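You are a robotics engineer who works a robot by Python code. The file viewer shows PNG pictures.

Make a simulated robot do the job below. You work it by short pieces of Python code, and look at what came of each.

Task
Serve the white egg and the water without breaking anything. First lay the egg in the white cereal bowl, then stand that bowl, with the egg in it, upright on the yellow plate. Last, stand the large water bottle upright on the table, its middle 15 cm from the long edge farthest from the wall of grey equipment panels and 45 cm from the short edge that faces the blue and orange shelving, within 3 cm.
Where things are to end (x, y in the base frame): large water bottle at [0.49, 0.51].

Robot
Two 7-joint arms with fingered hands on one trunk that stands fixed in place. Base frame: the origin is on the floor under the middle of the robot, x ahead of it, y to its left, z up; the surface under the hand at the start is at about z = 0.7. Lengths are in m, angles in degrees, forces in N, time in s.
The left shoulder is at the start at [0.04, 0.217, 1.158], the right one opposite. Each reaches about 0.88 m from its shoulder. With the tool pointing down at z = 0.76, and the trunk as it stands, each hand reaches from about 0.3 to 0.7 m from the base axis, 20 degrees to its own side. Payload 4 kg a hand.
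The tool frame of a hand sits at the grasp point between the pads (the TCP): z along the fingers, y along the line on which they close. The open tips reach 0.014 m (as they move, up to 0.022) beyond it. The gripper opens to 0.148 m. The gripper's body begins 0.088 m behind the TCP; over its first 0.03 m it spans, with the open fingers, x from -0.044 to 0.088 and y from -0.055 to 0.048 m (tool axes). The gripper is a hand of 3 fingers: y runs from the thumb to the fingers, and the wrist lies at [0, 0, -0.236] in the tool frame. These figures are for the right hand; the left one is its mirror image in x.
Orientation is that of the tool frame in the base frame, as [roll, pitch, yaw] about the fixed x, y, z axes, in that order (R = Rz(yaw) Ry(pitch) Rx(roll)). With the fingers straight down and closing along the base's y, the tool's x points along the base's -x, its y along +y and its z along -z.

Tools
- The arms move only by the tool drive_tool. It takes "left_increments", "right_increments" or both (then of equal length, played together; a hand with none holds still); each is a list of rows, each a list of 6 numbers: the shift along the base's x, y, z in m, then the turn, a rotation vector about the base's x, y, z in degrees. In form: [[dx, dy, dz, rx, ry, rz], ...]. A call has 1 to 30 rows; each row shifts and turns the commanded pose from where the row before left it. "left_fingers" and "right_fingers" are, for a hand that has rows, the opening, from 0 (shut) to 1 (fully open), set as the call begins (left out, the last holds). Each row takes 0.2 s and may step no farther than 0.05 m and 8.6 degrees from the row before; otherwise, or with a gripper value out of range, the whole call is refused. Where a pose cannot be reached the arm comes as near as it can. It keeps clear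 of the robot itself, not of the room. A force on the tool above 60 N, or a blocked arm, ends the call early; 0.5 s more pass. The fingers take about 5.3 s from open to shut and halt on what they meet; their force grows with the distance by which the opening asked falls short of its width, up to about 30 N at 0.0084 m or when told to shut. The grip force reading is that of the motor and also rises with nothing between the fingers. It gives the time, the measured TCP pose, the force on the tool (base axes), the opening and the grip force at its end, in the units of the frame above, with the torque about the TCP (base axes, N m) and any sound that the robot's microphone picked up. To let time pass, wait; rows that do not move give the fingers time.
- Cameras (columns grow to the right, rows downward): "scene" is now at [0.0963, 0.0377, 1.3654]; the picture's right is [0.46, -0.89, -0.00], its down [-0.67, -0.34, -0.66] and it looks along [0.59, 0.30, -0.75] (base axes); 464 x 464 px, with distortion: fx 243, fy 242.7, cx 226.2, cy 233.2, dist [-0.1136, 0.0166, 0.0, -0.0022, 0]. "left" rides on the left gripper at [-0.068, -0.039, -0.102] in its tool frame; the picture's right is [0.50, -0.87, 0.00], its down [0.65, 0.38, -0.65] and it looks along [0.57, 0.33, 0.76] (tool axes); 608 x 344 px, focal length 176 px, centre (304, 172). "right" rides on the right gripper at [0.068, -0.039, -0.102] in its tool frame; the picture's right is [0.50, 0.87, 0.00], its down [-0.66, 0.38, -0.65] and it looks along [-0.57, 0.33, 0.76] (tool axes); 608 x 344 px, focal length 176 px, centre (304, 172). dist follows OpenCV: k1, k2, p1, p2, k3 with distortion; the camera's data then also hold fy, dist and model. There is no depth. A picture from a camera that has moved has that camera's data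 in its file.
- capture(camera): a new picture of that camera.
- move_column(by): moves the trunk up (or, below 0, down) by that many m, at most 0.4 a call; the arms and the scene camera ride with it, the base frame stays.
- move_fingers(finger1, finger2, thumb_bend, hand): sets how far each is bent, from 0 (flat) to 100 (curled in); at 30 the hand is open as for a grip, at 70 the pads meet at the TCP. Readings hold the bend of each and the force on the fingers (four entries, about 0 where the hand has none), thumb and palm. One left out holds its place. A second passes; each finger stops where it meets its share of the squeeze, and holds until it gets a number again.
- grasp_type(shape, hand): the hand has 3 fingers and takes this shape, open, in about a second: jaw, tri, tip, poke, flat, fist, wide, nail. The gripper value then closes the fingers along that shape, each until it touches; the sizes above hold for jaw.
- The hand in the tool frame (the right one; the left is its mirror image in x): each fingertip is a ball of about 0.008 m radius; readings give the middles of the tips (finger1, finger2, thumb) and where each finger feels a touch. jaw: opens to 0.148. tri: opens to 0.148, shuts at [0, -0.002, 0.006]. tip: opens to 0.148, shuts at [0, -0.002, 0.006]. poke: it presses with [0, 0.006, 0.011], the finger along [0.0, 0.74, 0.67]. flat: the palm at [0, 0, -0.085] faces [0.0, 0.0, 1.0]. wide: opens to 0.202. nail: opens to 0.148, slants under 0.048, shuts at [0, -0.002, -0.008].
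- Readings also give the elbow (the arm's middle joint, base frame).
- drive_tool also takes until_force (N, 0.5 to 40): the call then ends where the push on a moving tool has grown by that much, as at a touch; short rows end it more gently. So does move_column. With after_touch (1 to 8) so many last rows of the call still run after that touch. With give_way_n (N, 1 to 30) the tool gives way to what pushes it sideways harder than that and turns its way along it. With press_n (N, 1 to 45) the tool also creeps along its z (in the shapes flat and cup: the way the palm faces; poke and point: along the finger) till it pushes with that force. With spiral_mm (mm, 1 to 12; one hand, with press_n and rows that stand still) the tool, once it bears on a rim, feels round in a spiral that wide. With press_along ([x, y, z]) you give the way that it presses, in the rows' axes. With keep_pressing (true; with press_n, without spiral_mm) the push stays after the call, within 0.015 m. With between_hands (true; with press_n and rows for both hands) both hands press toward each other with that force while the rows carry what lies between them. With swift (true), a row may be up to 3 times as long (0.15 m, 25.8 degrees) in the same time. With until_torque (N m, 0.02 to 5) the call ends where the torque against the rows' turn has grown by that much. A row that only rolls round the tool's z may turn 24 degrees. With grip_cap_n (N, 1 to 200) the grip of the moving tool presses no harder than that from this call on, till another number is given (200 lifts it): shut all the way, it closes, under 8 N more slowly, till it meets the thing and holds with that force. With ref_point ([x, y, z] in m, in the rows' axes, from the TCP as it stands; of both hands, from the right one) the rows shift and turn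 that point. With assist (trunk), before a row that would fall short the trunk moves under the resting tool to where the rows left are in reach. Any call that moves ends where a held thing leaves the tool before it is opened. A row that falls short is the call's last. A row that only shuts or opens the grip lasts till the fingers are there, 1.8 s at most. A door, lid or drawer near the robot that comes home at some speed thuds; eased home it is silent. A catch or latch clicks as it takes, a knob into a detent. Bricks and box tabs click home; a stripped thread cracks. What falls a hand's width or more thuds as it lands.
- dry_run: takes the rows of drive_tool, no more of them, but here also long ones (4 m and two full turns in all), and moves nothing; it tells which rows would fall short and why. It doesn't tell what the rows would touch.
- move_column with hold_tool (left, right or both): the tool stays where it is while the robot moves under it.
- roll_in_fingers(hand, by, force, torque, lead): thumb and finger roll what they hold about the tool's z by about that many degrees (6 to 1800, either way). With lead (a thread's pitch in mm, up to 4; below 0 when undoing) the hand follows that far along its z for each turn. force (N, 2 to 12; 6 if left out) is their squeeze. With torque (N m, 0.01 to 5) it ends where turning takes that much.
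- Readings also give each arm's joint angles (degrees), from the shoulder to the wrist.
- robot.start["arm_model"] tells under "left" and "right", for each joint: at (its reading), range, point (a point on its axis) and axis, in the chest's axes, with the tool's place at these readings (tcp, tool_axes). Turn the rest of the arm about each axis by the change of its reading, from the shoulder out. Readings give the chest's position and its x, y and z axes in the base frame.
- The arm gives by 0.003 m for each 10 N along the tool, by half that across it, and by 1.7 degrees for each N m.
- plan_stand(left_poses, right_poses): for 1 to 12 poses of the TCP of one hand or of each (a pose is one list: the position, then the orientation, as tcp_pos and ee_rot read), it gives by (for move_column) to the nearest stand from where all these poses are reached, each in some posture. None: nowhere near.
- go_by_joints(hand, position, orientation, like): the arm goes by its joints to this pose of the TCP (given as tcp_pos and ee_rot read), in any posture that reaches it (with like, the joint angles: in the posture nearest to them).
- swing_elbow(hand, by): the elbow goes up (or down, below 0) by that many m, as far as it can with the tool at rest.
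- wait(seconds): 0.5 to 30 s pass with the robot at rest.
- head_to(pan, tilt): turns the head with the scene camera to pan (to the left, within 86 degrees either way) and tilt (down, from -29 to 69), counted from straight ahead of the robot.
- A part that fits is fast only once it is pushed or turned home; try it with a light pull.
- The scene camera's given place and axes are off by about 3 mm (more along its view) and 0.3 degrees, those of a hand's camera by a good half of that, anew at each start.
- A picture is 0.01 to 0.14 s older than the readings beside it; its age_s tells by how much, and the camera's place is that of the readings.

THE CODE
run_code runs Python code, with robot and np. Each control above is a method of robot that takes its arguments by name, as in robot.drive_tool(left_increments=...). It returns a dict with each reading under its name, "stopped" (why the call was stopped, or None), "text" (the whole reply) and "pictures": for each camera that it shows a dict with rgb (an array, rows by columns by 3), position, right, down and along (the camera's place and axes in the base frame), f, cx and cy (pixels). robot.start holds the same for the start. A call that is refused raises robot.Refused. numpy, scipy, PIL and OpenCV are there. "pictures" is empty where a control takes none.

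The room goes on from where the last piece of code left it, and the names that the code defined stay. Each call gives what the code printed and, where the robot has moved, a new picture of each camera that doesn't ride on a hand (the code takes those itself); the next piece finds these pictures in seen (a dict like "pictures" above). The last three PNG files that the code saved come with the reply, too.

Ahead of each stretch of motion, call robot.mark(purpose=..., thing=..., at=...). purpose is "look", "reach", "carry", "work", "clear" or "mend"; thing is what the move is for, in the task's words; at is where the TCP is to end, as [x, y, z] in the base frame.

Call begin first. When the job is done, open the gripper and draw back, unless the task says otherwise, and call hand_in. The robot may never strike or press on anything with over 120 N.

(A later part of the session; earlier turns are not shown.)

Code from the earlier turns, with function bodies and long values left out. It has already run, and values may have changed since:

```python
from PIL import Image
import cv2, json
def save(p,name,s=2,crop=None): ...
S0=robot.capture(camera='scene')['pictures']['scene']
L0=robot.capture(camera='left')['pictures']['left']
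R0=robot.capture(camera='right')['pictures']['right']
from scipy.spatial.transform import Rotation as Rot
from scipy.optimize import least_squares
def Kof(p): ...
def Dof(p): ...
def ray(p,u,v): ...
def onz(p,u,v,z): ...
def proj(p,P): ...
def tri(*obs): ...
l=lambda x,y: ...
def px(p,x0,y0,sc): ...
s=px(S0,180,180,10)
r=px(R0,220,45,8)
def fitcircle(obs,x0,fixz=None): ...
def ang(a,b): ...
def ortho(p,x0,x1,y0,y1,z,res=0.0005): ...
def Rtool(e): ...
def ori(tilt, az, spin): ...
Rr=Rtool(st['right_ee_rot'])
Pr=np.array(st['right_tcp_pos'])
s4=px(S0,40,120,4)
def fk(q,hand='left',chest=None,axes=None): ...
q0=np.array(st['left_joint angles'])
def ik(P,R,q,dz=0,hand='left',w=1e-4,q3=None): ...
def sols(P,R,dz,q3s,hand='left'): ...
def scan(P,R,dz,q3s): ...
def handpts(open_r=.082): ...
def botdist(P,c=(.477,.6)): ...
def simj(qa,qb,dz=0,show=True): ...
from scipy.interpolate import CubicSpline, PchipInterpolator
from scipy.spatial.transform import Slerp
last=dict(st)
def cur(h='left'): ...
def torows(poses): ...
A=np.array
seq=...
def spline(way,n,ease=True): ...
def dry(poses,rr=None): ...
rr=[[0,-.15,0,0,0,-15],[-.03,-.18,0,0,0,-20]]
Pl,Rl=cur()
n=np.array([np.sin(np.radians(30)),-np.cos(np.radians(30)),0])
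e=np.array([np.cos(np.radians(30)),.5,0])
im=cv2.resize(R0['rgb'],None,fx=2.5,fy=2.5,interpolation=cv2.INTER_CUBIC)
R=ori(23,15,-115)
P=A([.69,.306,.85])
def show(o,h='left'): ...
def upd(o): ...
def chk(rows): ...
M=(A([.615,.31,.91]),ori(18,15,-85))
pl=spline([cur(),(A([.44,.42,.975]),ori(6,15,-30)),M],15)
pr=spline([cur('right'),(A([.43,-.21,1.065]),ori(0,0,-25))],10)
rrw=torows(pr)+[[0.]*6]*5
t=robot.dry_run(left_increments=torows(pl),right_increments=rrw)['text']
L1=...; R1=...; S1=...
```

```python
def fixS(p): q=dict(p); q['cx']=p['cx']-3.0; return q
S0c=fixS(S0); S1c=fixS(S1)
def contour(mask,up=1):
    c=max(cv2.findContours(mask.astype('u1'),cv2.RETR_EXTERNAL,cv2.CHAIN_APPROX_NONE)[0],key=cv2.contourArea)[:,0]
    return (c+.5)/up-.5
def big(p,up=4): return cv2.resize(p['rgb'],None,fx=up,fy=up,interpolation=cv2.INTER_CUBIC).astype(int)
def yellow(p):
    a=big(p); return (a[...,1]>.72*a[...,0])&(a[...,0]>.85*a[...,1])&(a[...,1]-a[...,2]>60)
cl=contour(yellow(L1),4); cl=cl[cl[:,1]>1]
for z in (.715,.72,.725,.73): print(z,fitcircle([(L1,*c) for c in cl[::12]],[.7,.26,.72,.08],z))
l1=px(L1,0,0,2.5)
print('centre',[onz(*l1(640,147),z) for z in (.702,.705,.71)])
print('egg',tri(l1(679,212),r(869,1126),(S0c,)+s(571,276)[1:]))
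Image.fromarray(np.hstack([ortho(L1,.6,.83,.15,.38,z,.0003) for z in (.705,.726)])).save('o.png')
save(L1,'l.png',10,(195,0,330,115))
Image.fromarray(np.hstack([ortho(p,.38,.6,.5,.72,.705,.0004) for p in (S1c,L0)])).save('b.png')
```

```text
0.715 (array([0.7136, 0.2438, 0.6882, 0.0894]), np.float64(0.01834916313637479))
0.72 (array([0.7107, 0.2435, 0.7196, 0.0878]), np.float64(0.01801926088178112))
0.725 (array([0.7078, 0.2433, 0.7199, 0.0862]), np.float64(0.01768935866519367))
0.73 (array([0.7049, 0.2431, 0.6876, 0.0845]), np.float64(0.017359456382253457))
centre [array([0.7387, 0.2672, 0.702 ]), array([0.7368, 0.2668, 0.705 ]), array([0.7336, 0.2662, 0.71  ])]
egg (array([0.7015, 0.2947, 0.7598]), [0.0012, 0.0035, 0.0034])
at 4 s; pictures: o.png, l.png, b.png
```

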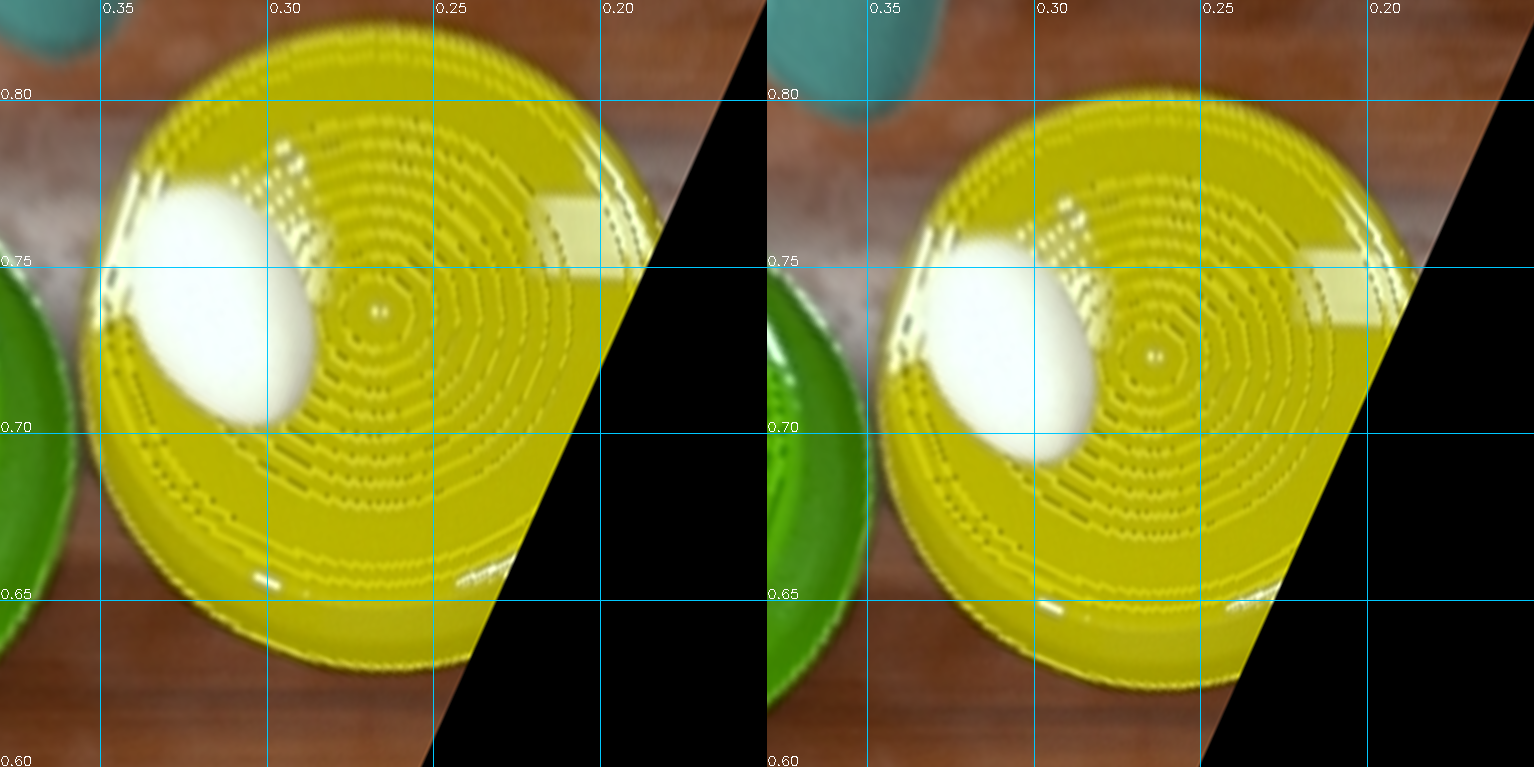

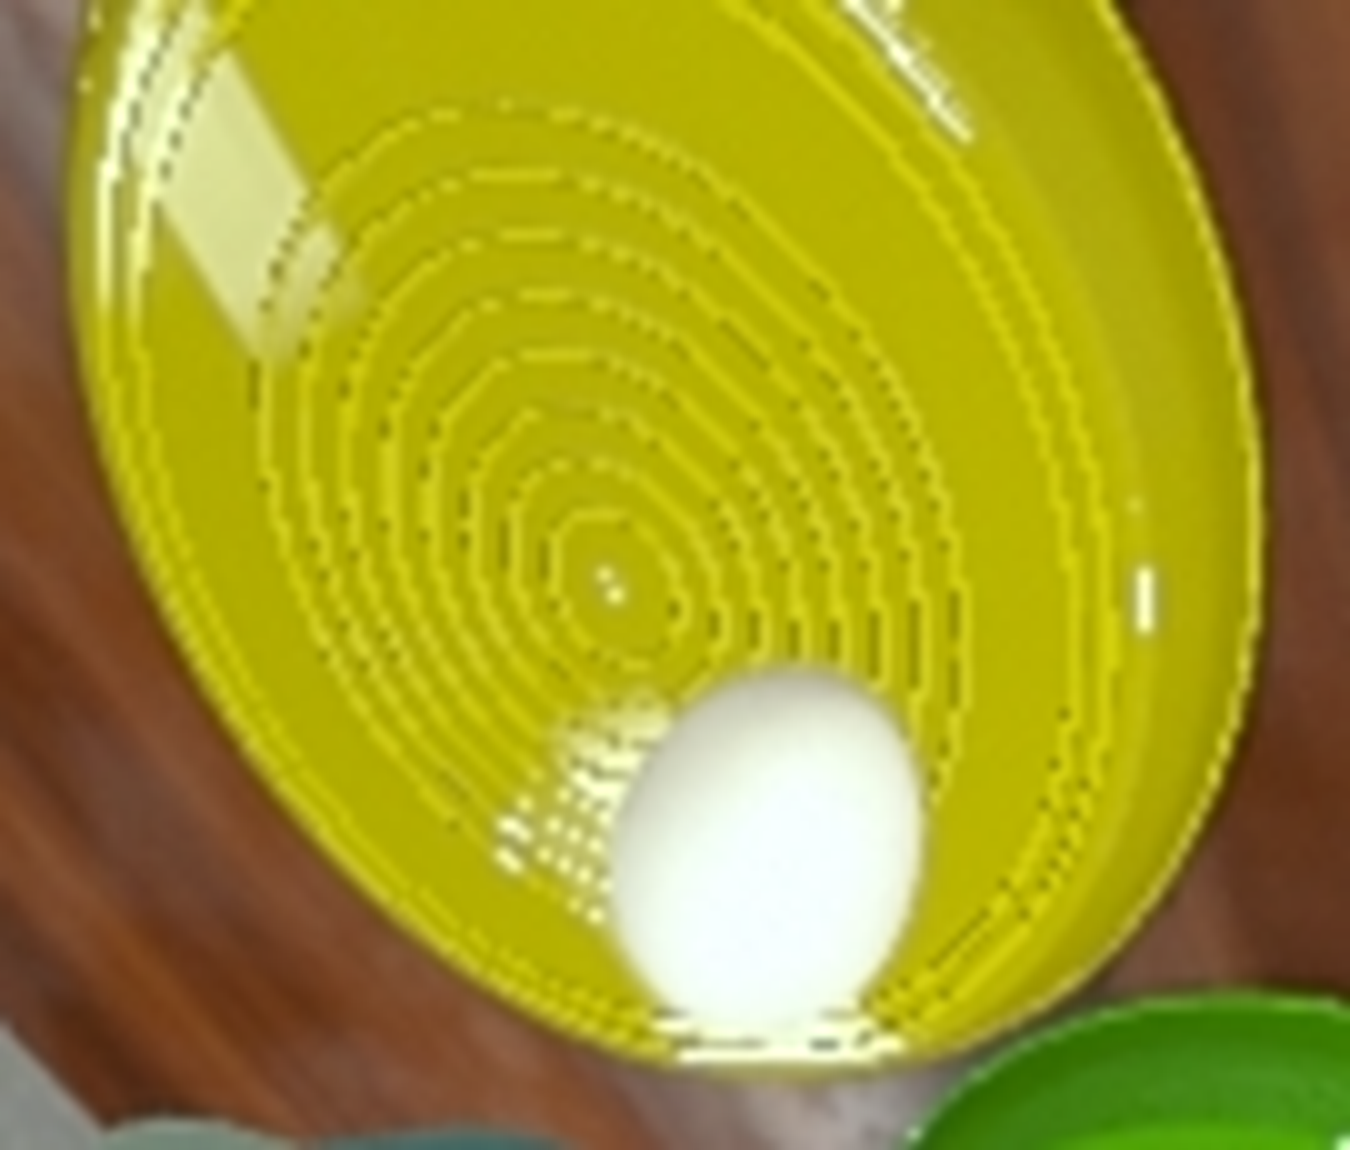

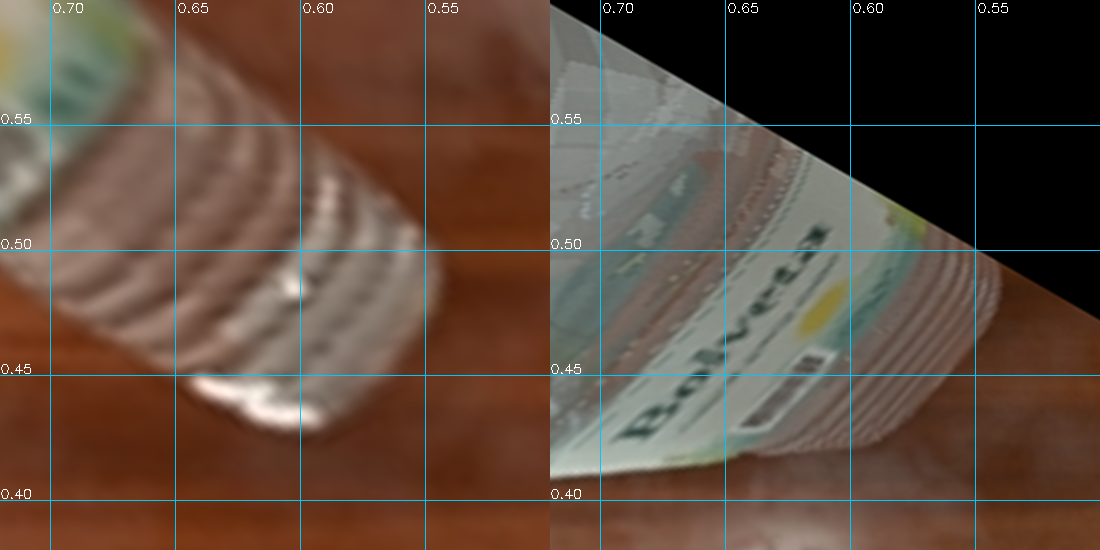

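```python
l10=px(L1,195,0,10)
skirt=[l10(*c) for c in [(1120,5),(1190,140),(1240,300),(1267,480),(1258,650),(1225,780),(1170,885),(1100,965)]]
print('skirt L1',fitcircle(skirt,[.71,.26,.7,.088],.701))
sk_r=[r(*c) for c in [(568,1030),(610,935),(700,882),(790,868),(900,890),(970,950)]]
print('skirt R0',fitcircle(sk_r,[.71,.26,.7,.088],.701))
sc=px(S0c,180,180,10); sk_s=[sc(*c) for c in [(420,370),(810,525),(680,557),(560,535),(460,465)]]
print('skirt S0',fitcircle(sk_s,[.71,.26,.7,.088],.701))
ring=[l10(*c) for c in [(505,104),(640,142),(750,215),(830,295),(905,410),(948,530),(965,660),(945,780),(460,828),(370,720),(300,580),(265,420),(275,270),(345,165),(420,120)]]
for z in (.72,.725,.73,.735,.74): print(z,fitcircle(ring,[.71,.26,.7,.055],z), onz(*l10(768,852),z+.021),onz(*r(869,1126),z+.021),onz(*sc(571,276),z+.021))
q1=np.array(last['left_joint angles'])
Rp=ori(19,15,-98); Pp=A([.688,.293,.835])
for q3 in (-10,-15,-20):
    q,e_,pts=ik(Pp-[.005,.002,-.004],Rp,A([55,8,q3,55,150,105,120]),0,q3=q3); print(q.round(0),e_)
q,e_,pts=ik(Pp-[.005,.002,-.004],Rp,A([55,8,-17,55,150,105,120]),0,q3=-17); simj(q1,q)
```

```text
skirt L1 (array([0.722 , 0.2644, 0.668 , 0.0928]), np.float64(0.00011084572231894722))
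skirt R0 (array([0.7198, 0.265 , 0.6679, 0.0939]), np.float64(0.00035404597384340516))
skirt S0 (array([0.7309, 0.2664, 0.7   , 0.0934]), np.float64(0.0006228121457693093))
0.72 (array([0.7267, 0.2654, 0.7   , 0.0549]), np.float64(0.0004196990437491054)) [0.7131 0.3013 0.741 ] [0.7124 0.3039 0.741 ] [0.7251 0.3044 0.741 ]
0.725 (array([0.7235, 0.2648, 0.7   , 0.0539]), np.float64(0.0004120150627227904)) [0.7099 0.2999 0.746 ] [0.7085 0.3006 0.746 ] [0.7201 0.3023 0.746 ]
0.73 (array([0.7203, 0.2641, 0.6679, 0.0529]), np.float64(0.0004043310816930313)) [0.7067 0.2985 0.751 ] [0.7046 0.2972 0.751 ] [0.715  0.3002 0.751 ]
0.735 (array([0.7171, 0.2635, 0.7   , 0.0519]), np.float64(0.0003966471009005842)) [0.7035 0.2971 0.756 ] [0.7008 0.2938 0.756 ] [0.71  0.298 0.756]
0.74 (array([0.7139, 0.2629, 0.696 , 0.0509]), np.float64(0.000388963119641877)) [0.7003 0.2957 0.761 ] [0.6969 0.2905 0.761 ] [0.705  0.2959 0.761 ]
[ 54.  11. -10.  63. 149. 120. 133.] 7.7139353659217e-07
[ 54.  14. -15.  63. 154. 119. 137.] 6.393689404856138e-07
[ 55.  16. -20.  63. 160. 118. 141.] 5.60361331332529e-07
  0.00 [0.608 0.309 0.916] z [ 0.3   0.08 -0.95] dev 0.000 bot 0.202 elb [0.36 0.12 1.  ]
  0.08 [0.629 0.312 0.93 ] z [ 0.36  0.1  -0.93] dev 0.025 bot 0.216 elb [0.36 0.14 1.  ]
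  0.17 [0.648 0.312 0.941] z [ 0.4   0.12 -0.91] dev 0.046 bot 0.232 elb [0.36 0.15 1.  ]
  0.25 [0.664 0.31  0.949] z [ 0.44  0.13 -0.89] dev 0.063 bot 0.239 elb [0.36 0.17 1.  ]
  0.33 [0.678 0.306 0.953] z [ 0.47  0.13 -0.88] dev 0.076 bot 0.245 elb [0.36 0.18 0.99]
  0.42 [0.689 0.301 0.953] z [ 0.48  0.13 -0.87] dev 0.084 bot 0.252 elb [0.36 0.2  0.99]
  0.50 [0.697 0.296 0.948] z [ 0.49  0.12 -0.86] dev 0.086 bot 0.258 elb [0.36 0.21 0.99]
  0.58 [0.702 0.29  0.939] z [ 0.48  0.12 -0.87] dev 0.084 bot 0.264 elb [0.36 0.23 0.98]
  0.67 [0.705 0.286 0.925] z [ 0.47  0.11 -0.88] dev 0.077 bot 0.267 elb [0.36 0.24 0.98]
  0.75 [0.704 0.284 0.908] z [ 0.44  0.1  -0.89] dev 0.065 bot 0.268 elb [0.36 0.26 0.98]
  0.83 [0.701 0.284 0.887] z [ 0.41  0.09 -0.91] dev 0.048 bot 0.266 elb [0.35 0.27 0.98]
  0.92 [0.693 0.286 0.864] z [ 0.37  0.09 -0.93] dev 0.026 bot 0.261 elb [0.35 0.28 0.98]
  1.00 [0.683 0.291 0.839] z [ 0.31  0.08 -0.95] dev 0.000 bot 0.253 elb [0.34 0.3  0.97]
at 4 s; pictures: none, as the robot has not moved
```

```python
robot.mark(purpose='reach',thing='white egg',at=[.707,.299,.752])
o=upd(robot.go_by_joints(hand='left',position=Pp.tolist(),orientation=Rp.as_euler('xyz',degrees=True).tolist(),like=q.tolist())); show(o)
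def caps():
    return [robot.capture(camera=c)['pictures'][c] for c in ('scene','left','right')]
S2,L2,R2=caps(); save(L2,'l.png',2.5); save(R2,'r.png',6,(380,120,608,260)); save(S2,'s.png',6,(160,130,340,310))
```

```text
{'stopped': None, 't': 6.8, 'left_tcp_pos': [0.6879, 0.293, 0.8346], 'left_ee_rot': [162.7, -7.4, 83.0], 'left_wrist_force': [0.7, 0.3, 0.3], 'left_wrist_torque': [0.01, -0.03, -0.02], 'left_finger_gap': 0.0728, 'left_finger_force': 0.1, 'left_shape': 'jaw', 'left_bend': [50.0, 50.0, 50.0], 'left_finger forces': [0.0, 0.0, 0.0, 0.1, 0.1, 0.0], 'left_fingertips': [[-0.0392, 0.0218, 0.0057], [0.0388, 0.0221, 0.0059], [0.0003, -0.0442, 0.0055]], 'left_joint angles': [53.6, 12.2, -11.5, 63.5, 150.9, 119.9, 134.3], 'left_elbow': [0.3477, 0.2871, 0.9686], 'chest position': [0.0043, -0.0002, 1.1568]}
at 7 s; pictures: scene, l.png, r.png, s.png
```

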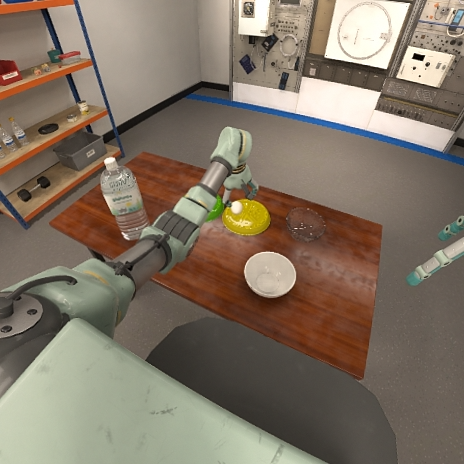

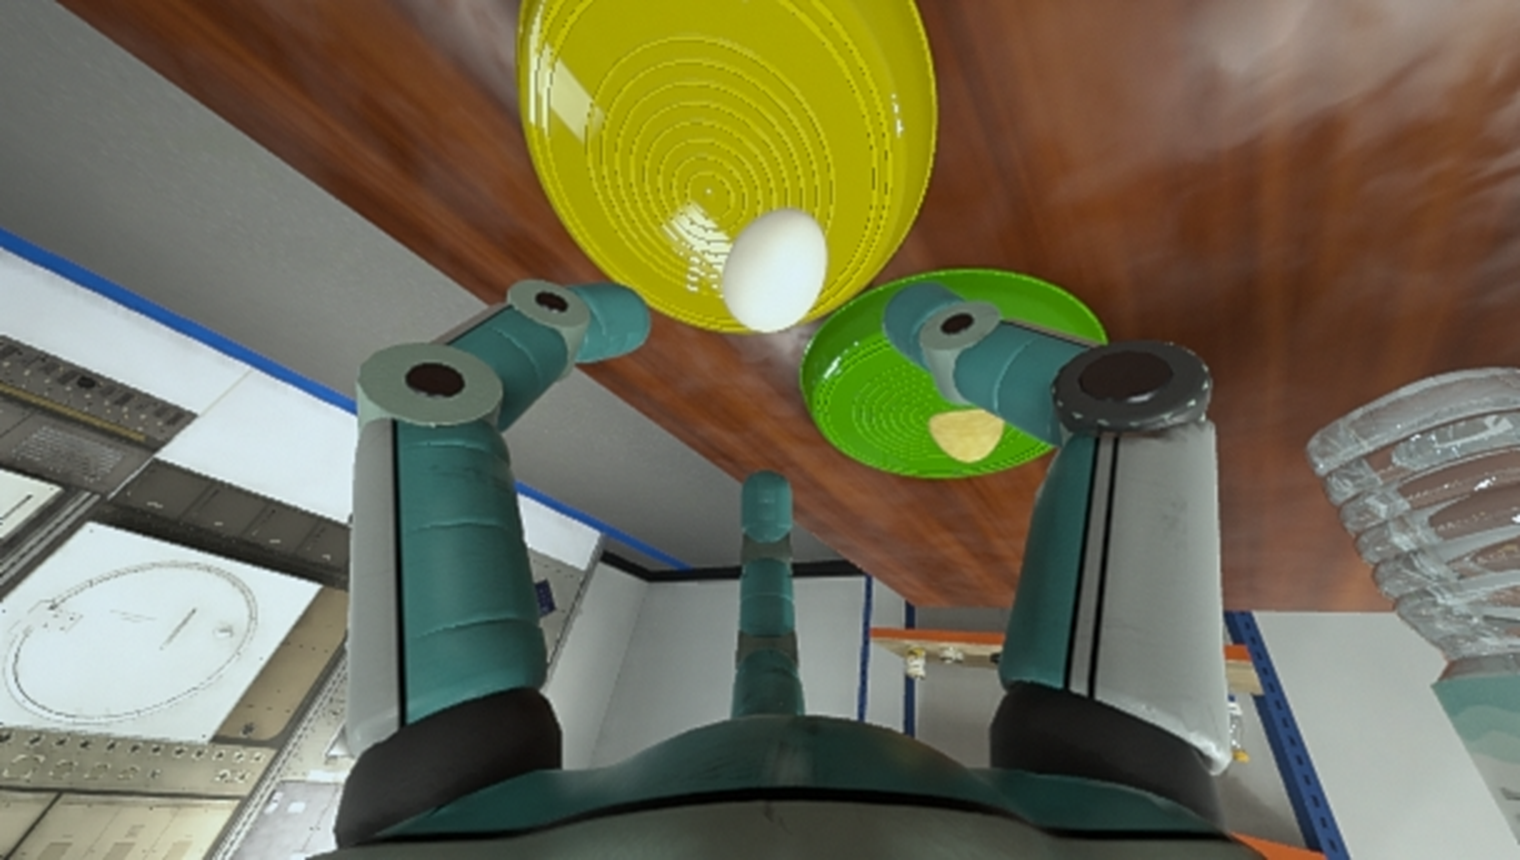

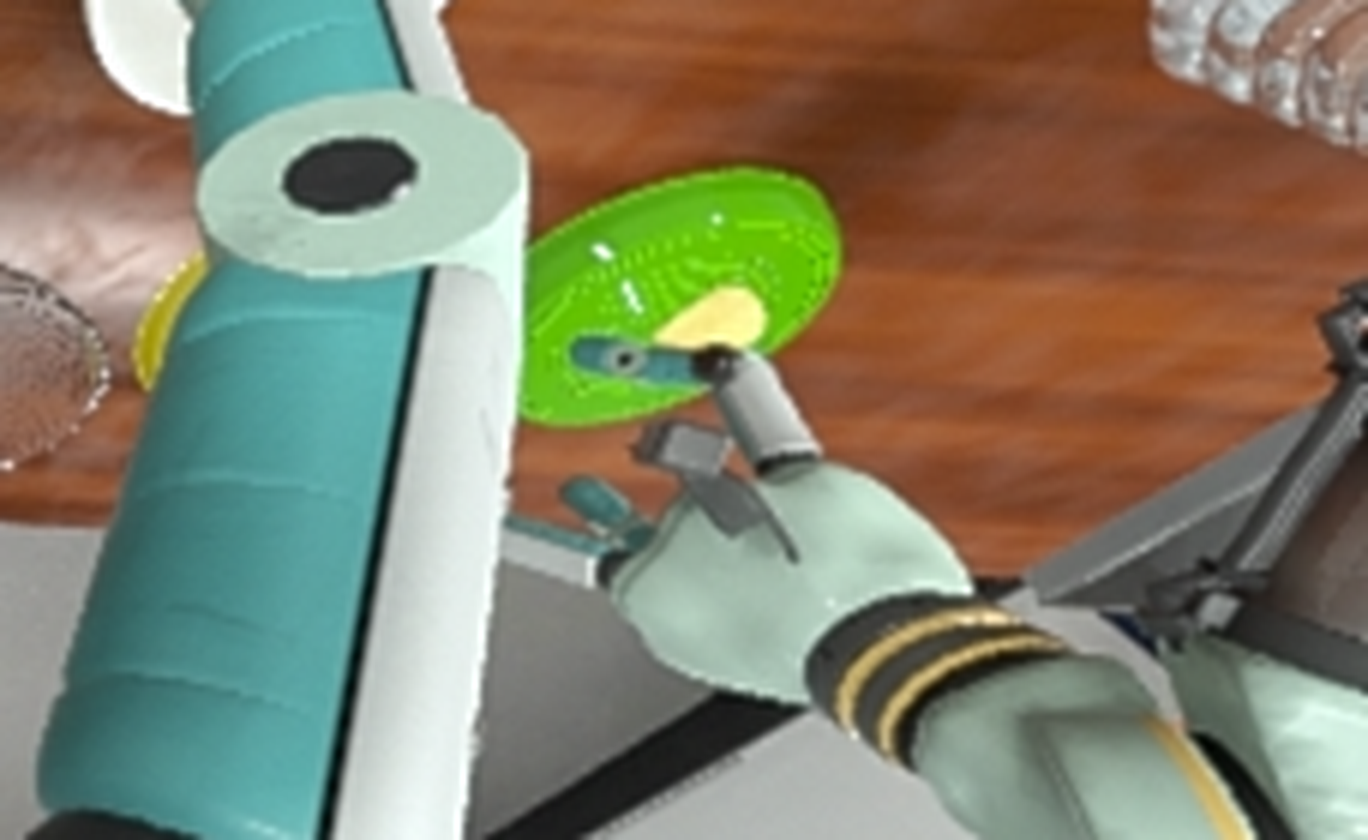

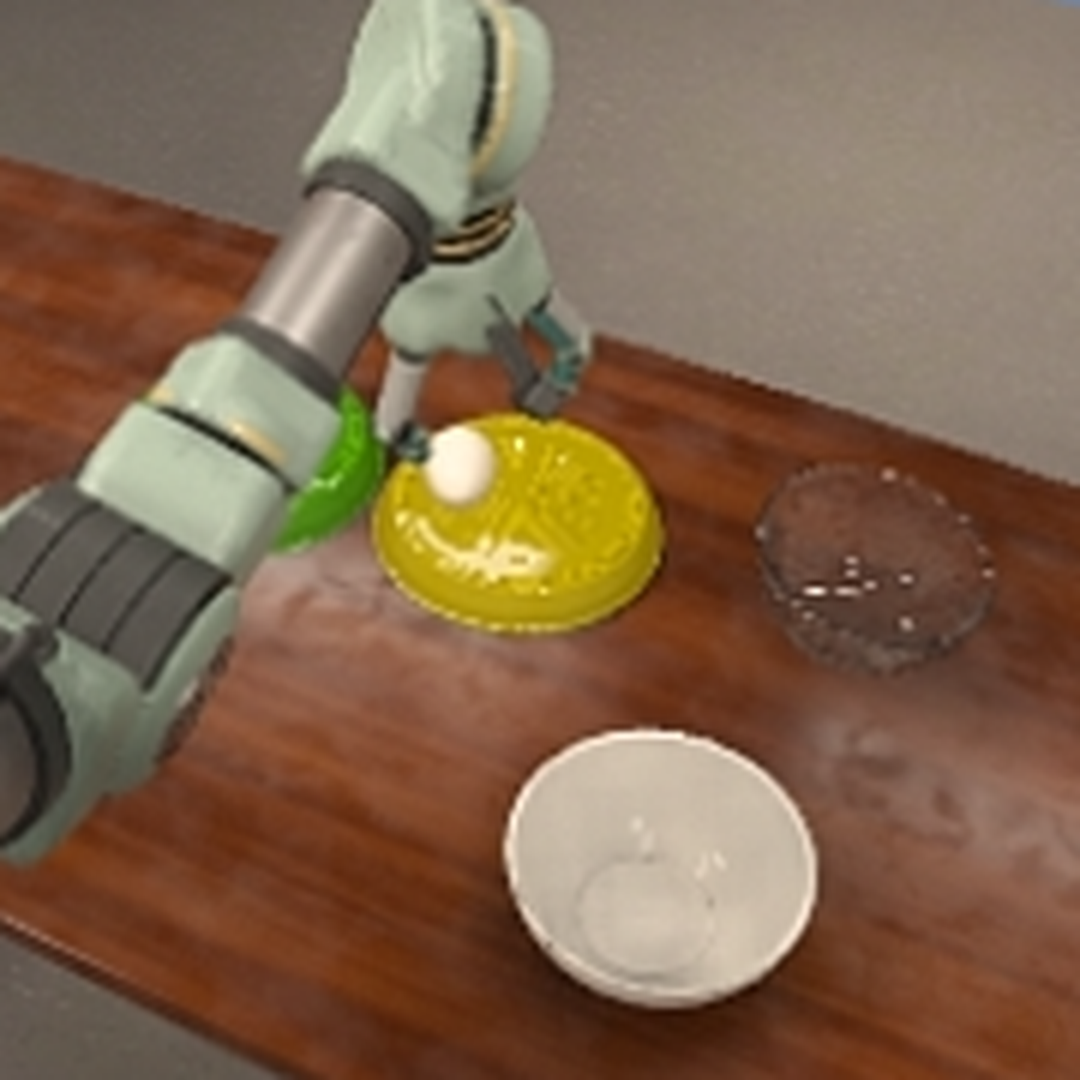

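```python
l2=px(L2,0,0,2.5)
print('centre',tri(l10(610,585),l2(709,191)))
ring2=[l2(*c) for c in [(680,37),(740,47),(790,87),(820,140),(833,190),(587,150),(595,100),(625,55),(600,210),(640,265),(690,294)]]
print('ring',fitcircle(ring+ring2,[.72,.26,.73,.053]))
sk2=[l2(*c) for c in [(917,5),(932,60),(938,120),(932,175),(910,235),(875,280),(840,305)]]
print('skirt',fitcircle(skirt+sk2,[.72,.26,.70,.093]))
def eggc(p,box):
    a=big(p); m=(a[...,2]>.62*a[...,1])&(a[...,2]>90); mm=np.zeros_like(m); x0,y0,x1,y1=[int(4*v) for v in box]; mm[y0:y1,x0:x1]=m[y0:y1,x0:x1]
    mm=cv2.morphologyEx(mm.astype('u1'),cv2.MORPH_OPEN,cv2.getStructuringElement(cv2.MORPH_ELLIPSE,(61,61)))
    return contour(mm,4)[::8]
c1=eggc(L1,(252,62,292,108)); c2=eggc(L2,(286,80,335,136))
def eggfit(obs,x0):
    rays=[ray(p,*c) for p,cs in obs for c in cs]; O=A([a for a,b in rays]); D=A([b for a,b in rays])
    def res(x):
        R=Rot.from_euler('z',x[5]).as_matrix(); sc_=A([x[3],x[4],x[4]]); o=(O-x[:3])@R/sc_; d=D@R/sc_; d/=np.linalg.norm(d,axis=1)[:,None]
        return (np.linalg.norm(np.cross(o,d),axis=1)-1)*x[4]
    f=least_squares(res,x0,x_scale=[1,1,1,1,1,30]); return f.x,np.std(f.fun)
E,sd=eggfit([(L1,c1),(L2,c2)],[.707,.299,.749,.028,.021,.6]); print(E,np.degrees(E[5]),sd)
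G=(A([.707,.299,.752]),ori(19,20,-122))
for t,az,zz in [(19,-35,.805),(19,-20,.805),(19,0,.805),(19,20,.805),(15,-20,.805),(15,0,.805),(15,-20,.74)]:
    Eo=ori(t,az,-122)
    p=[cur(),G]+spline([G,(A([.69,.29,.80]),G[1]),(A([.489,.091,zz]),Eo)],12)[1:]+[(A([.489,.091,zz-.035]),Eo),(A([.489,.091,zz-.075]),Eo)]
    print(t,az,zz,dry(p))
```

```text
centre (array([0.7066, 0.2602, 0.7502]), [0.001, 0.001])
ring (array([0.7139, 0.2635, 0.7405, 0.0508]), np.float64(0.0008245932770333101))
skirt (array([0.7177, 0.2623, 0.7143, 0.0915]), np.float64(0.000608147701088967))
[0.7037 0.2984 0.759  0.028  0.0214 0.6294] 36.061966127895346 0.001303660444334353
19 -35 0.805 every row is in reach
19 -20 0.805 every row is in reach
19 0 0.805 every row is in reach
19 20 0.805 every row is in reach
15 -20 0.805 every row is in reach
15 0 0.805 every row is in reach
15 -20 0.74 every row is in reach
at 7 s; pictures: scene
```

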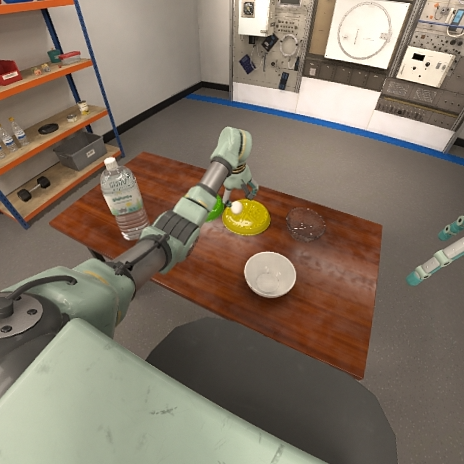

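```python
S2b,L2b,R2b=caps(); print(L2['position'],L2b['position'],L2['along'],L2b['along'], R1['position'],R2b['position'])
c2b=eggc(L2b,(286,80,335,136)); print(c2.mean(0),c2b.mean(0),cv2.fitEllipse(c2.astype('f4')),cv2.fitEllipse(c2b.astype('f4')),cv2.fitEllipse(c1.astype('f4')))
r2=px(R2,380,120,6); r1=px(R1,0,0,2.5)
print('chip L2/R2',tri(l2(966,434),r2(718,322)),'L1/L2',tri(l2(966,434),l1(819,384)),'R0/L2',tri(l2(966,434),r(1195,1193)))
print('skirt L2',fitcircle(sk2,[.72,.26,.70,.093],.701))
for z in (.725,.73,.735): print(z,fitcircle(ring2,[.72,.26,.73,.053],z),onz(*l2(709,191),z))
print('egg L2/R0',tri(l2(775,270),r(869,1126)),'L2/S',tri(l2(775,270),sc(571,276)))
g2=[r2(*c) for c in [(530,243),(600,203),(680,175),(750,165),(810,182),(840,225),(842,265)]]
g0=[r(*c) for c in [(937,1170),(980,1075),(1080,1018),(1180,1003),(1290,1035)]]
gl=[l2(*c) for c in [(800,372),(822,322),(870,289),(960,268),(1030,277),(1085,305)]]
gl1=[l1(*c) for c in [(703,325),(720,278),(760,253),(810,249),(860,264),(895,290)]]
for g in (g2,g0,gl,gl1): print(fitcircle(g,[.69,.44,.7,.093],.701))
print(fitcircle(g2+g0+gl+gl1,[.69,.44,.7,.093]))
print('corners',tri(r1(740,28),(S0c,)+s4(1294,1033)[1:]),tri(r1(721,505),(S0c,)+s4(1370,423)[1:]))
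Image.fromarray(np.hstack([ortho(p,.64,.78,.23,.37,.752,.0002) for p in (L1,L2b)])).save('o.png')
```

```text
[0.6105 0.2253 0.9102] [0.6105 0.2253 0.9102] [ 0.612   0.5718 -0.5463] [ 0.612   0.5718 -0.5463] [ 0.3508 -0.2173  1.1688] [ 0.3511 -0.2171  1.1691]
[309.3974 108.5019] [309.416  108.6138] ((309.0182189941406, 108.57349395751953), (42.147525787353516, 52.15230941772461), 19.116552352905273) ((309.02252197265625, 108.62599182128906), (42.14896774291992, 52.23749542236328), 18.646907806396484) ((270.6181640625, 85.80741119384766), (32.360904693603516, 39.92538833618164), 5.9686102867126465)
chip L2/R2 (array([0.6877, 0.4802, 0.7237]), [0.0011, 0.0011]) L1/L2 (array([0.6828, 0.4668, 0.7345]), [0.0003, 0.0003]) R0/L2 (array([0.6826, 0.4684, 0.7311]), [0.0023, 0.0023])
skirt L2 (array([0.7229, 0.2683, 1.7414, 0.0943]), np.float64(0.00020259826566695487))
0.725 (array([0.7238, 0.2681, 0.73  , 0.0554]), np.float64(0.0007389867824871683)) [0.7205 0.2652 0.725 ]
0.73 (array([0.7208, 0.2669, 0.73  , 0.0539]), np.float64(0.0007190357352470748)) [0.7176 0.2641 0.73  ]
0.735 (array([0.7177, 0.2658, 0.73  , 0.0524]), np.float64(0.0006990846880142364)) [0.7146 0.263  0.735 ]
egg L2/R0 (array([0.71  , 0.3029, 0.7432]), [0.0008, 0.0008]) L2/S (array([0.691 , 0.2894, 0.7746]), [0.0006, 0.0006])
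(array([0.7065, 0.4526, 0.7   , 0.1052]), np.float64(0.0020094557834375326))
(array([0.6934, 0.4474, 0.6723, 0.0915]), np.float64(0.0002560134605395389))
(array([0.6963, 0.4535, 0.7021, 0.0925]), np.float64(0.00030706231831697964))
(array([0.6969, 0.452 , 0.7   , 0.0925]), np.float64(0.00028210538219732576))
(array([0.7001, 0.4612, 0.6949, 0.0978]), np.float64(0.002358556888849107))
corners (array([ 0.3413, -0.2319,  0.7064]), [0.0012, 0.0012]) (array([ 0.9247, -0.233 ,  0.7073]), [0.0052, 0.0052])
at 7 s; pictures: o.png
```

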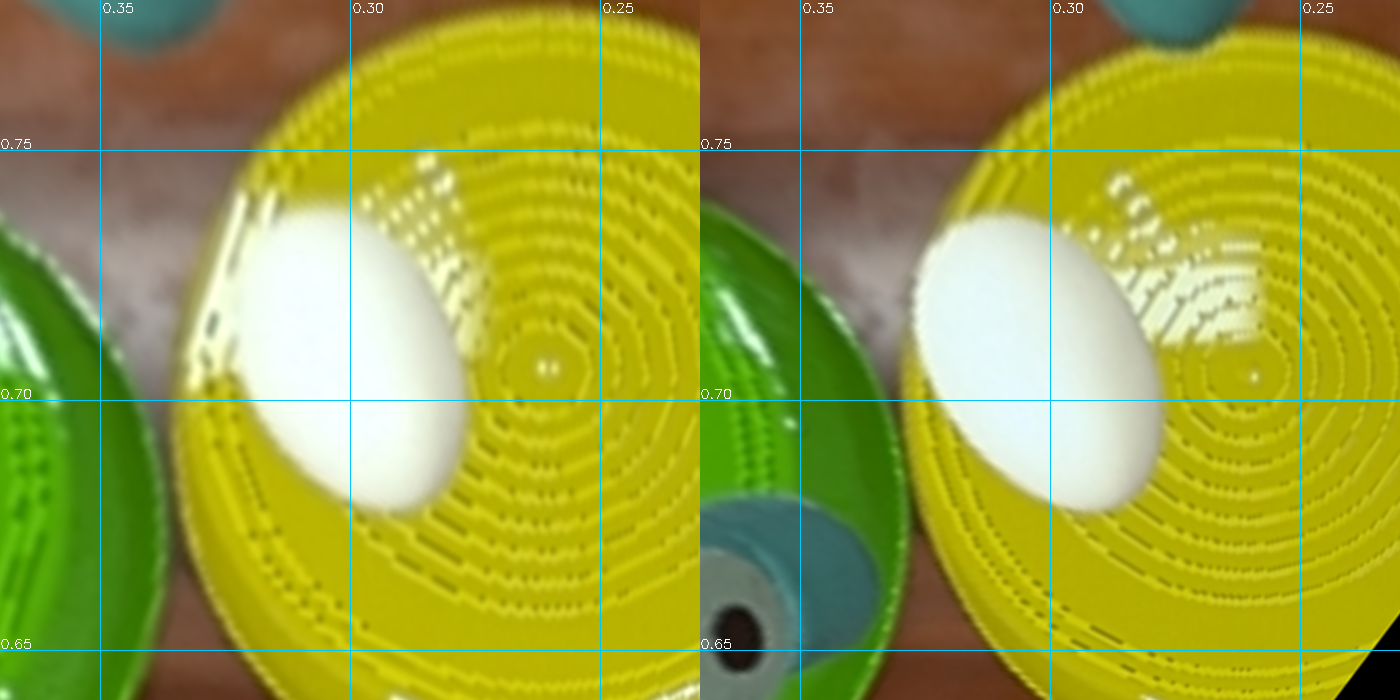

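```python
def go(way,n,ease=True,start=None,**kw):
    p=spline([start or cur()]+way,n,ease); rows=torows(p)
    t=robot.dry_run(left_increments=rows)['text']
    if 'fall short' in t: raise Exception(t)
    global cmd
    o=upd(robot.drive_tool(left_increments=rows,**kw)); cmd=p[-1]; show(o); return o
Rg=ori(18,22,-119); egg=A([.707,.298,.752])
Pg=egg-Rg.apply([0,0,.003])+.0025*A([.81,.59,0])
print(Pg)
robot.mark(purpose='reach',thing='white egg',at=Pg.tolist())
go([(Pg-Rg.apply([0,0,.04]),ori(18,21,-115)),(Pg,Rg)],8)
S3,L3,R3=caps(); save(L3,'l.png',2.5)
c3=eggc(L3,(265,110,345,205)); print(eggfit([(L2b,c2b),(L3,c3)],E), eggfit([(L1,c1),(L2b,c2b),(L3,c3)],E))
```

```text
[0.7082 0.2991 0.7549]
{'stopped': None, 't': 9.6, 'left_tcp_pos': [0.7096, 0.2989, 0.7543], 'left_ee_rot': [168.3, -13.6, 62.7], 'left_wrist_force': [0.5, 0.7, -0.5], 'left_wrist_torque': [0.01, -0.03, 0.0], 'left_finger_gap': 0.0728, 'left_finger_force': 0.0, 'left_shape': 'jaw', 'left_bend': [50.0, 50.0, 50.0], 'left_finger forces': [0.0, 0.0, 0.0, 0.1, 0.0, 0.1], 'left_fingertips': [[-0.0392, 0.0218, 0.0057], [0.0388, 0.0221, 0.0059], [0.0003, -0.0442, 0.0055]], 'left_joint angles': [56.1, 2.9, 8.2, 41.0, 141.9, 95.0, 115.2], 'left_elbow': [0.3604, 0.2359, 0.9775], "left joints allow a turn about the tool's z of": [290.0, -60.0], 'chest position': [0.0045, -0.0003, 1.1568]}
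(array([0.7114, 0.3049, 0.7456, 0.0298, 0.0225, 0.5286]), np.float64(0.0009332245440611609)) (array([0.711 , 0.3037, 0.7469, 0.0299, 0.0224, 0.5439]), np.float64(0.0014308790744583352))
at 10 s; pictures: scene, l.png
```

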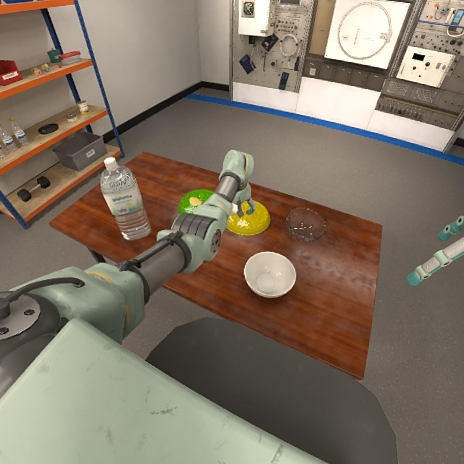

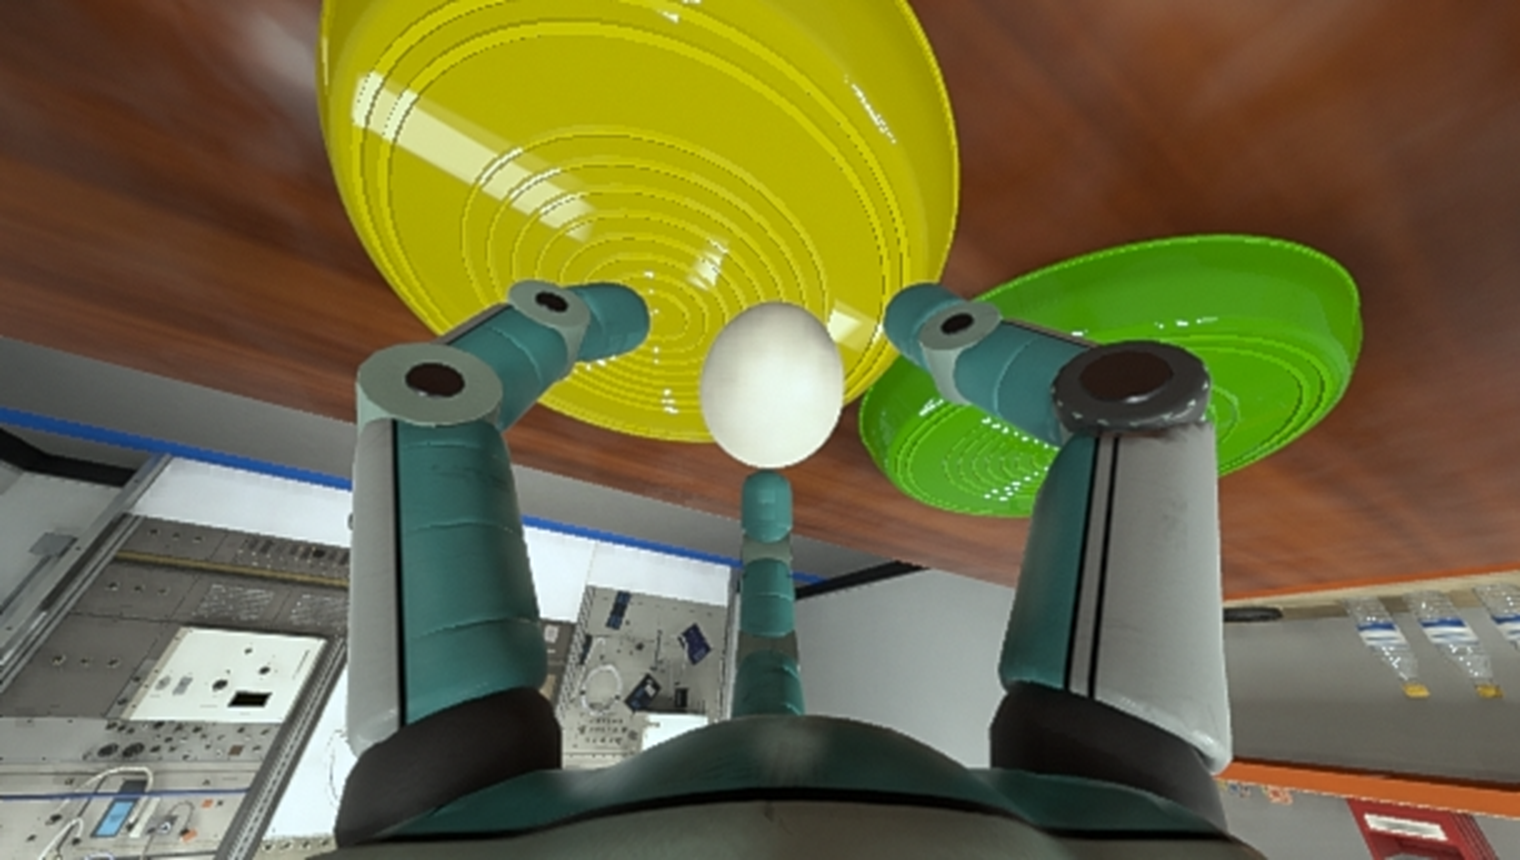

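```python
L3b=robot.capture(camera='left'); upd(L3b); L3b=L3b['pictures']['left']; print(cur()[0],L3['position'],L3b['position'])
c3b=eggc(L3b,(265,110,345,205)); print(cv2.fitEllipse(c3.astype('f4')),cv2.fitEllipse(c3b.astype('f4')))
l3=px(L3,0,0,2.5)
ring3=[l3(*c) for c in [(462,240),(475,185),(520,143),(600,125),(690,140),(760,185),(810,250),(828,310),(480,305)]]
sk3=[l3(*c) for c in [(910,3),(940,70),(957,140),(958,210),(940,280)]]
print('ring',fitcircle(ring2+ring3,[.72,.26,.73,.053]),fitcircle(ring+ring2+ring3,[.72,.26,.73,.053]))
print('skirt',fitcircle(sk2+sk3,[.72,.26,.70,.093]))
gl3=[l3(*c) for c in [(1000,285),(1090,252),(1220,234),(1300,244),(1350,280),(1362,320)]]
print('green',fitcircle(gl+gl3,[.69,.45,.70,.093]))
P,R=cur()
tips=R.apply(A(last['left_fingertips']))+P; print(tips,(proj(L3,tips)+.5)*2.5)
E3,_=eggfit([(L2b,c2b),(L3b,c3b)],E); print(E3,R.inv().apply(E3[:3]-P))
im=cv2.resize(L3b['rgb'][90:230,210:400],None,fx=7,fy=7,interpolation=cv2.INTER_CUBIC)
for X in tips:
    u,v=proj(L3b,X)[0]; cv2.circle(im,(int((u-210+.5)*7),int((v-90+.5)*7)),int(7*176*.008/((X-L3b['position'])@L3b['along'])),(255,0,0),1)
for u,v in c3b: cv2.circle(im,(int((u-210+.5)*7),int((v-90+.5)*7)),2,(0,0,255),-1)
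Image.fromarray(im).save('a.png')
```

```text
[0.7096 0.2989 0.7543] [0.6151 0.2487 0.8285] [0.6151 0.2487 0.8285]
((308.6286315917969, 154.3791046142578), (57.17064666748047, 66.11447143554688), 9.117269515991211) ((308.5935363769531, 154.38868713378906), (57.12690353393555, 66.22368621826172), 9.03788948059082)
ring (array([0.723 , 0.2674, 0.7258, 0.0553]), np.float64(0.0008756484061534197)) (array([0.7223, 0.2662, 0.7268, 0.0544]), np.float64(0.0011008291091457135))
skirt (array([0.7258, 0.269 , 0.696 , 0.0969]), np.float64(0.00020950217125530768))
green (array([0.6949, 0.4518, 0.7043, 0.0926]), np.float64(0.0005717001165870505))
[[0.7122 0.255  0.744 ]
 [0.7473 0.3222 0.7622]
 [0.6738 0.3215 0.7404]] [[613.9698 325.5162]
 [757.8016 491.6494]
 [896.8555 330.3069]]
[0.7114 0.3049 0.7457 0.0298 0.0224 0.5286] [ 0.0039 -0.0031  0.0094]
at 10 s; pictures: a.png
```

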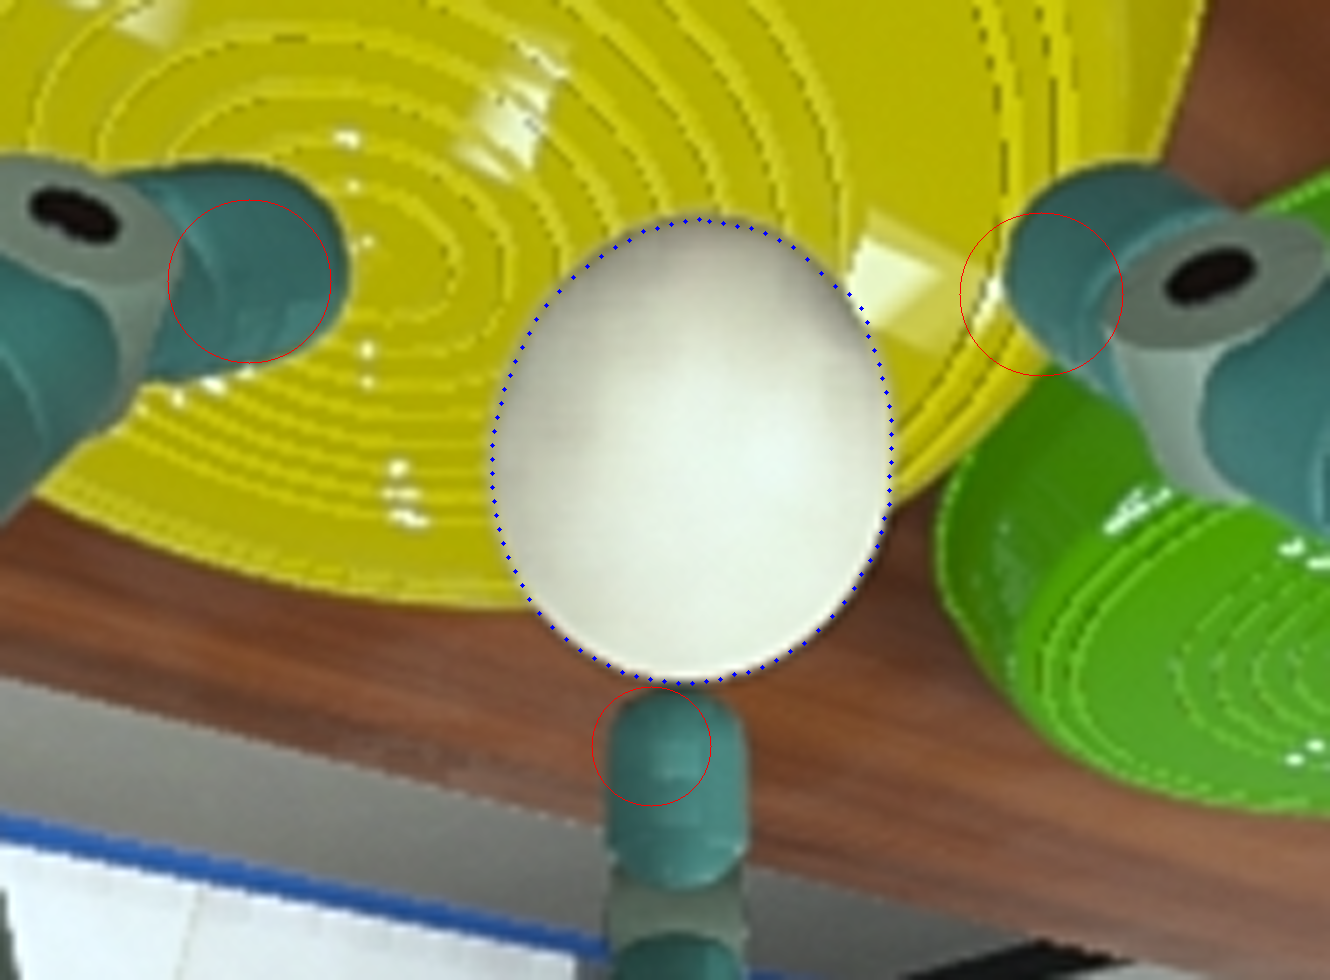

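```python
def fixL(p): q=dict(p); q['position']=p['position']-.0034*p['right']+.001*p['down']; return q
o=upd(robot.drive_tool(left_increments=[[.0015,.002,-.0045,0,0,0],[0]*6,[0]*6,[0]*6],left_fingers=0,grip_cap_n=5)); show(o)
S4,L4,R4=caps(); save(L4,'l.png',2.5)
```

```text
{'stopped': None, 't': 10.9, 'left_tcp_pos': [0.7105, 0.3017, 0.7509], 'left_ee_rot': [168.3, -13.6, 62.7], 'left_wrist_force': [0.0, -0.3, 0.6], 'left_mean force': [-0.11, 0.18, 0.18], 'left_wrist_torque': [0.02, -0.03, 0.02], 'left_finger_gap': 0.0405, 'left_finger_force': 4.5, 'left_shape': 'jaw', 'left_bend': [59.0, 57.0, 59.0], 'left_finger forces': [1.4, 0.1, 0.0, 0.0, 1.4, 0.0], 'left_fingertips': [[-0.0249, 0.0145, 0.0067], [0.028, 0.0162, 0.0064], [-0.0007, -0.0295, 0.0074]], 'left_touch': [[-0.0193, 0.0105, 0.0069], None, [-0.001, -0.0227, 0.0064]], 'left_joint angles': [56.6, 3.0, 8.8, 39.0, 142.3, 93.1, 115.9], 'left_elbow': [0.3589, 0.2414, 0.9832], "left joints allow a turn about the tool's z of": [290.0, -60.0], 'chest position': [0.0044, -0.0003, 1.1568]}
at 11 s; pictures: scene, l.png
```

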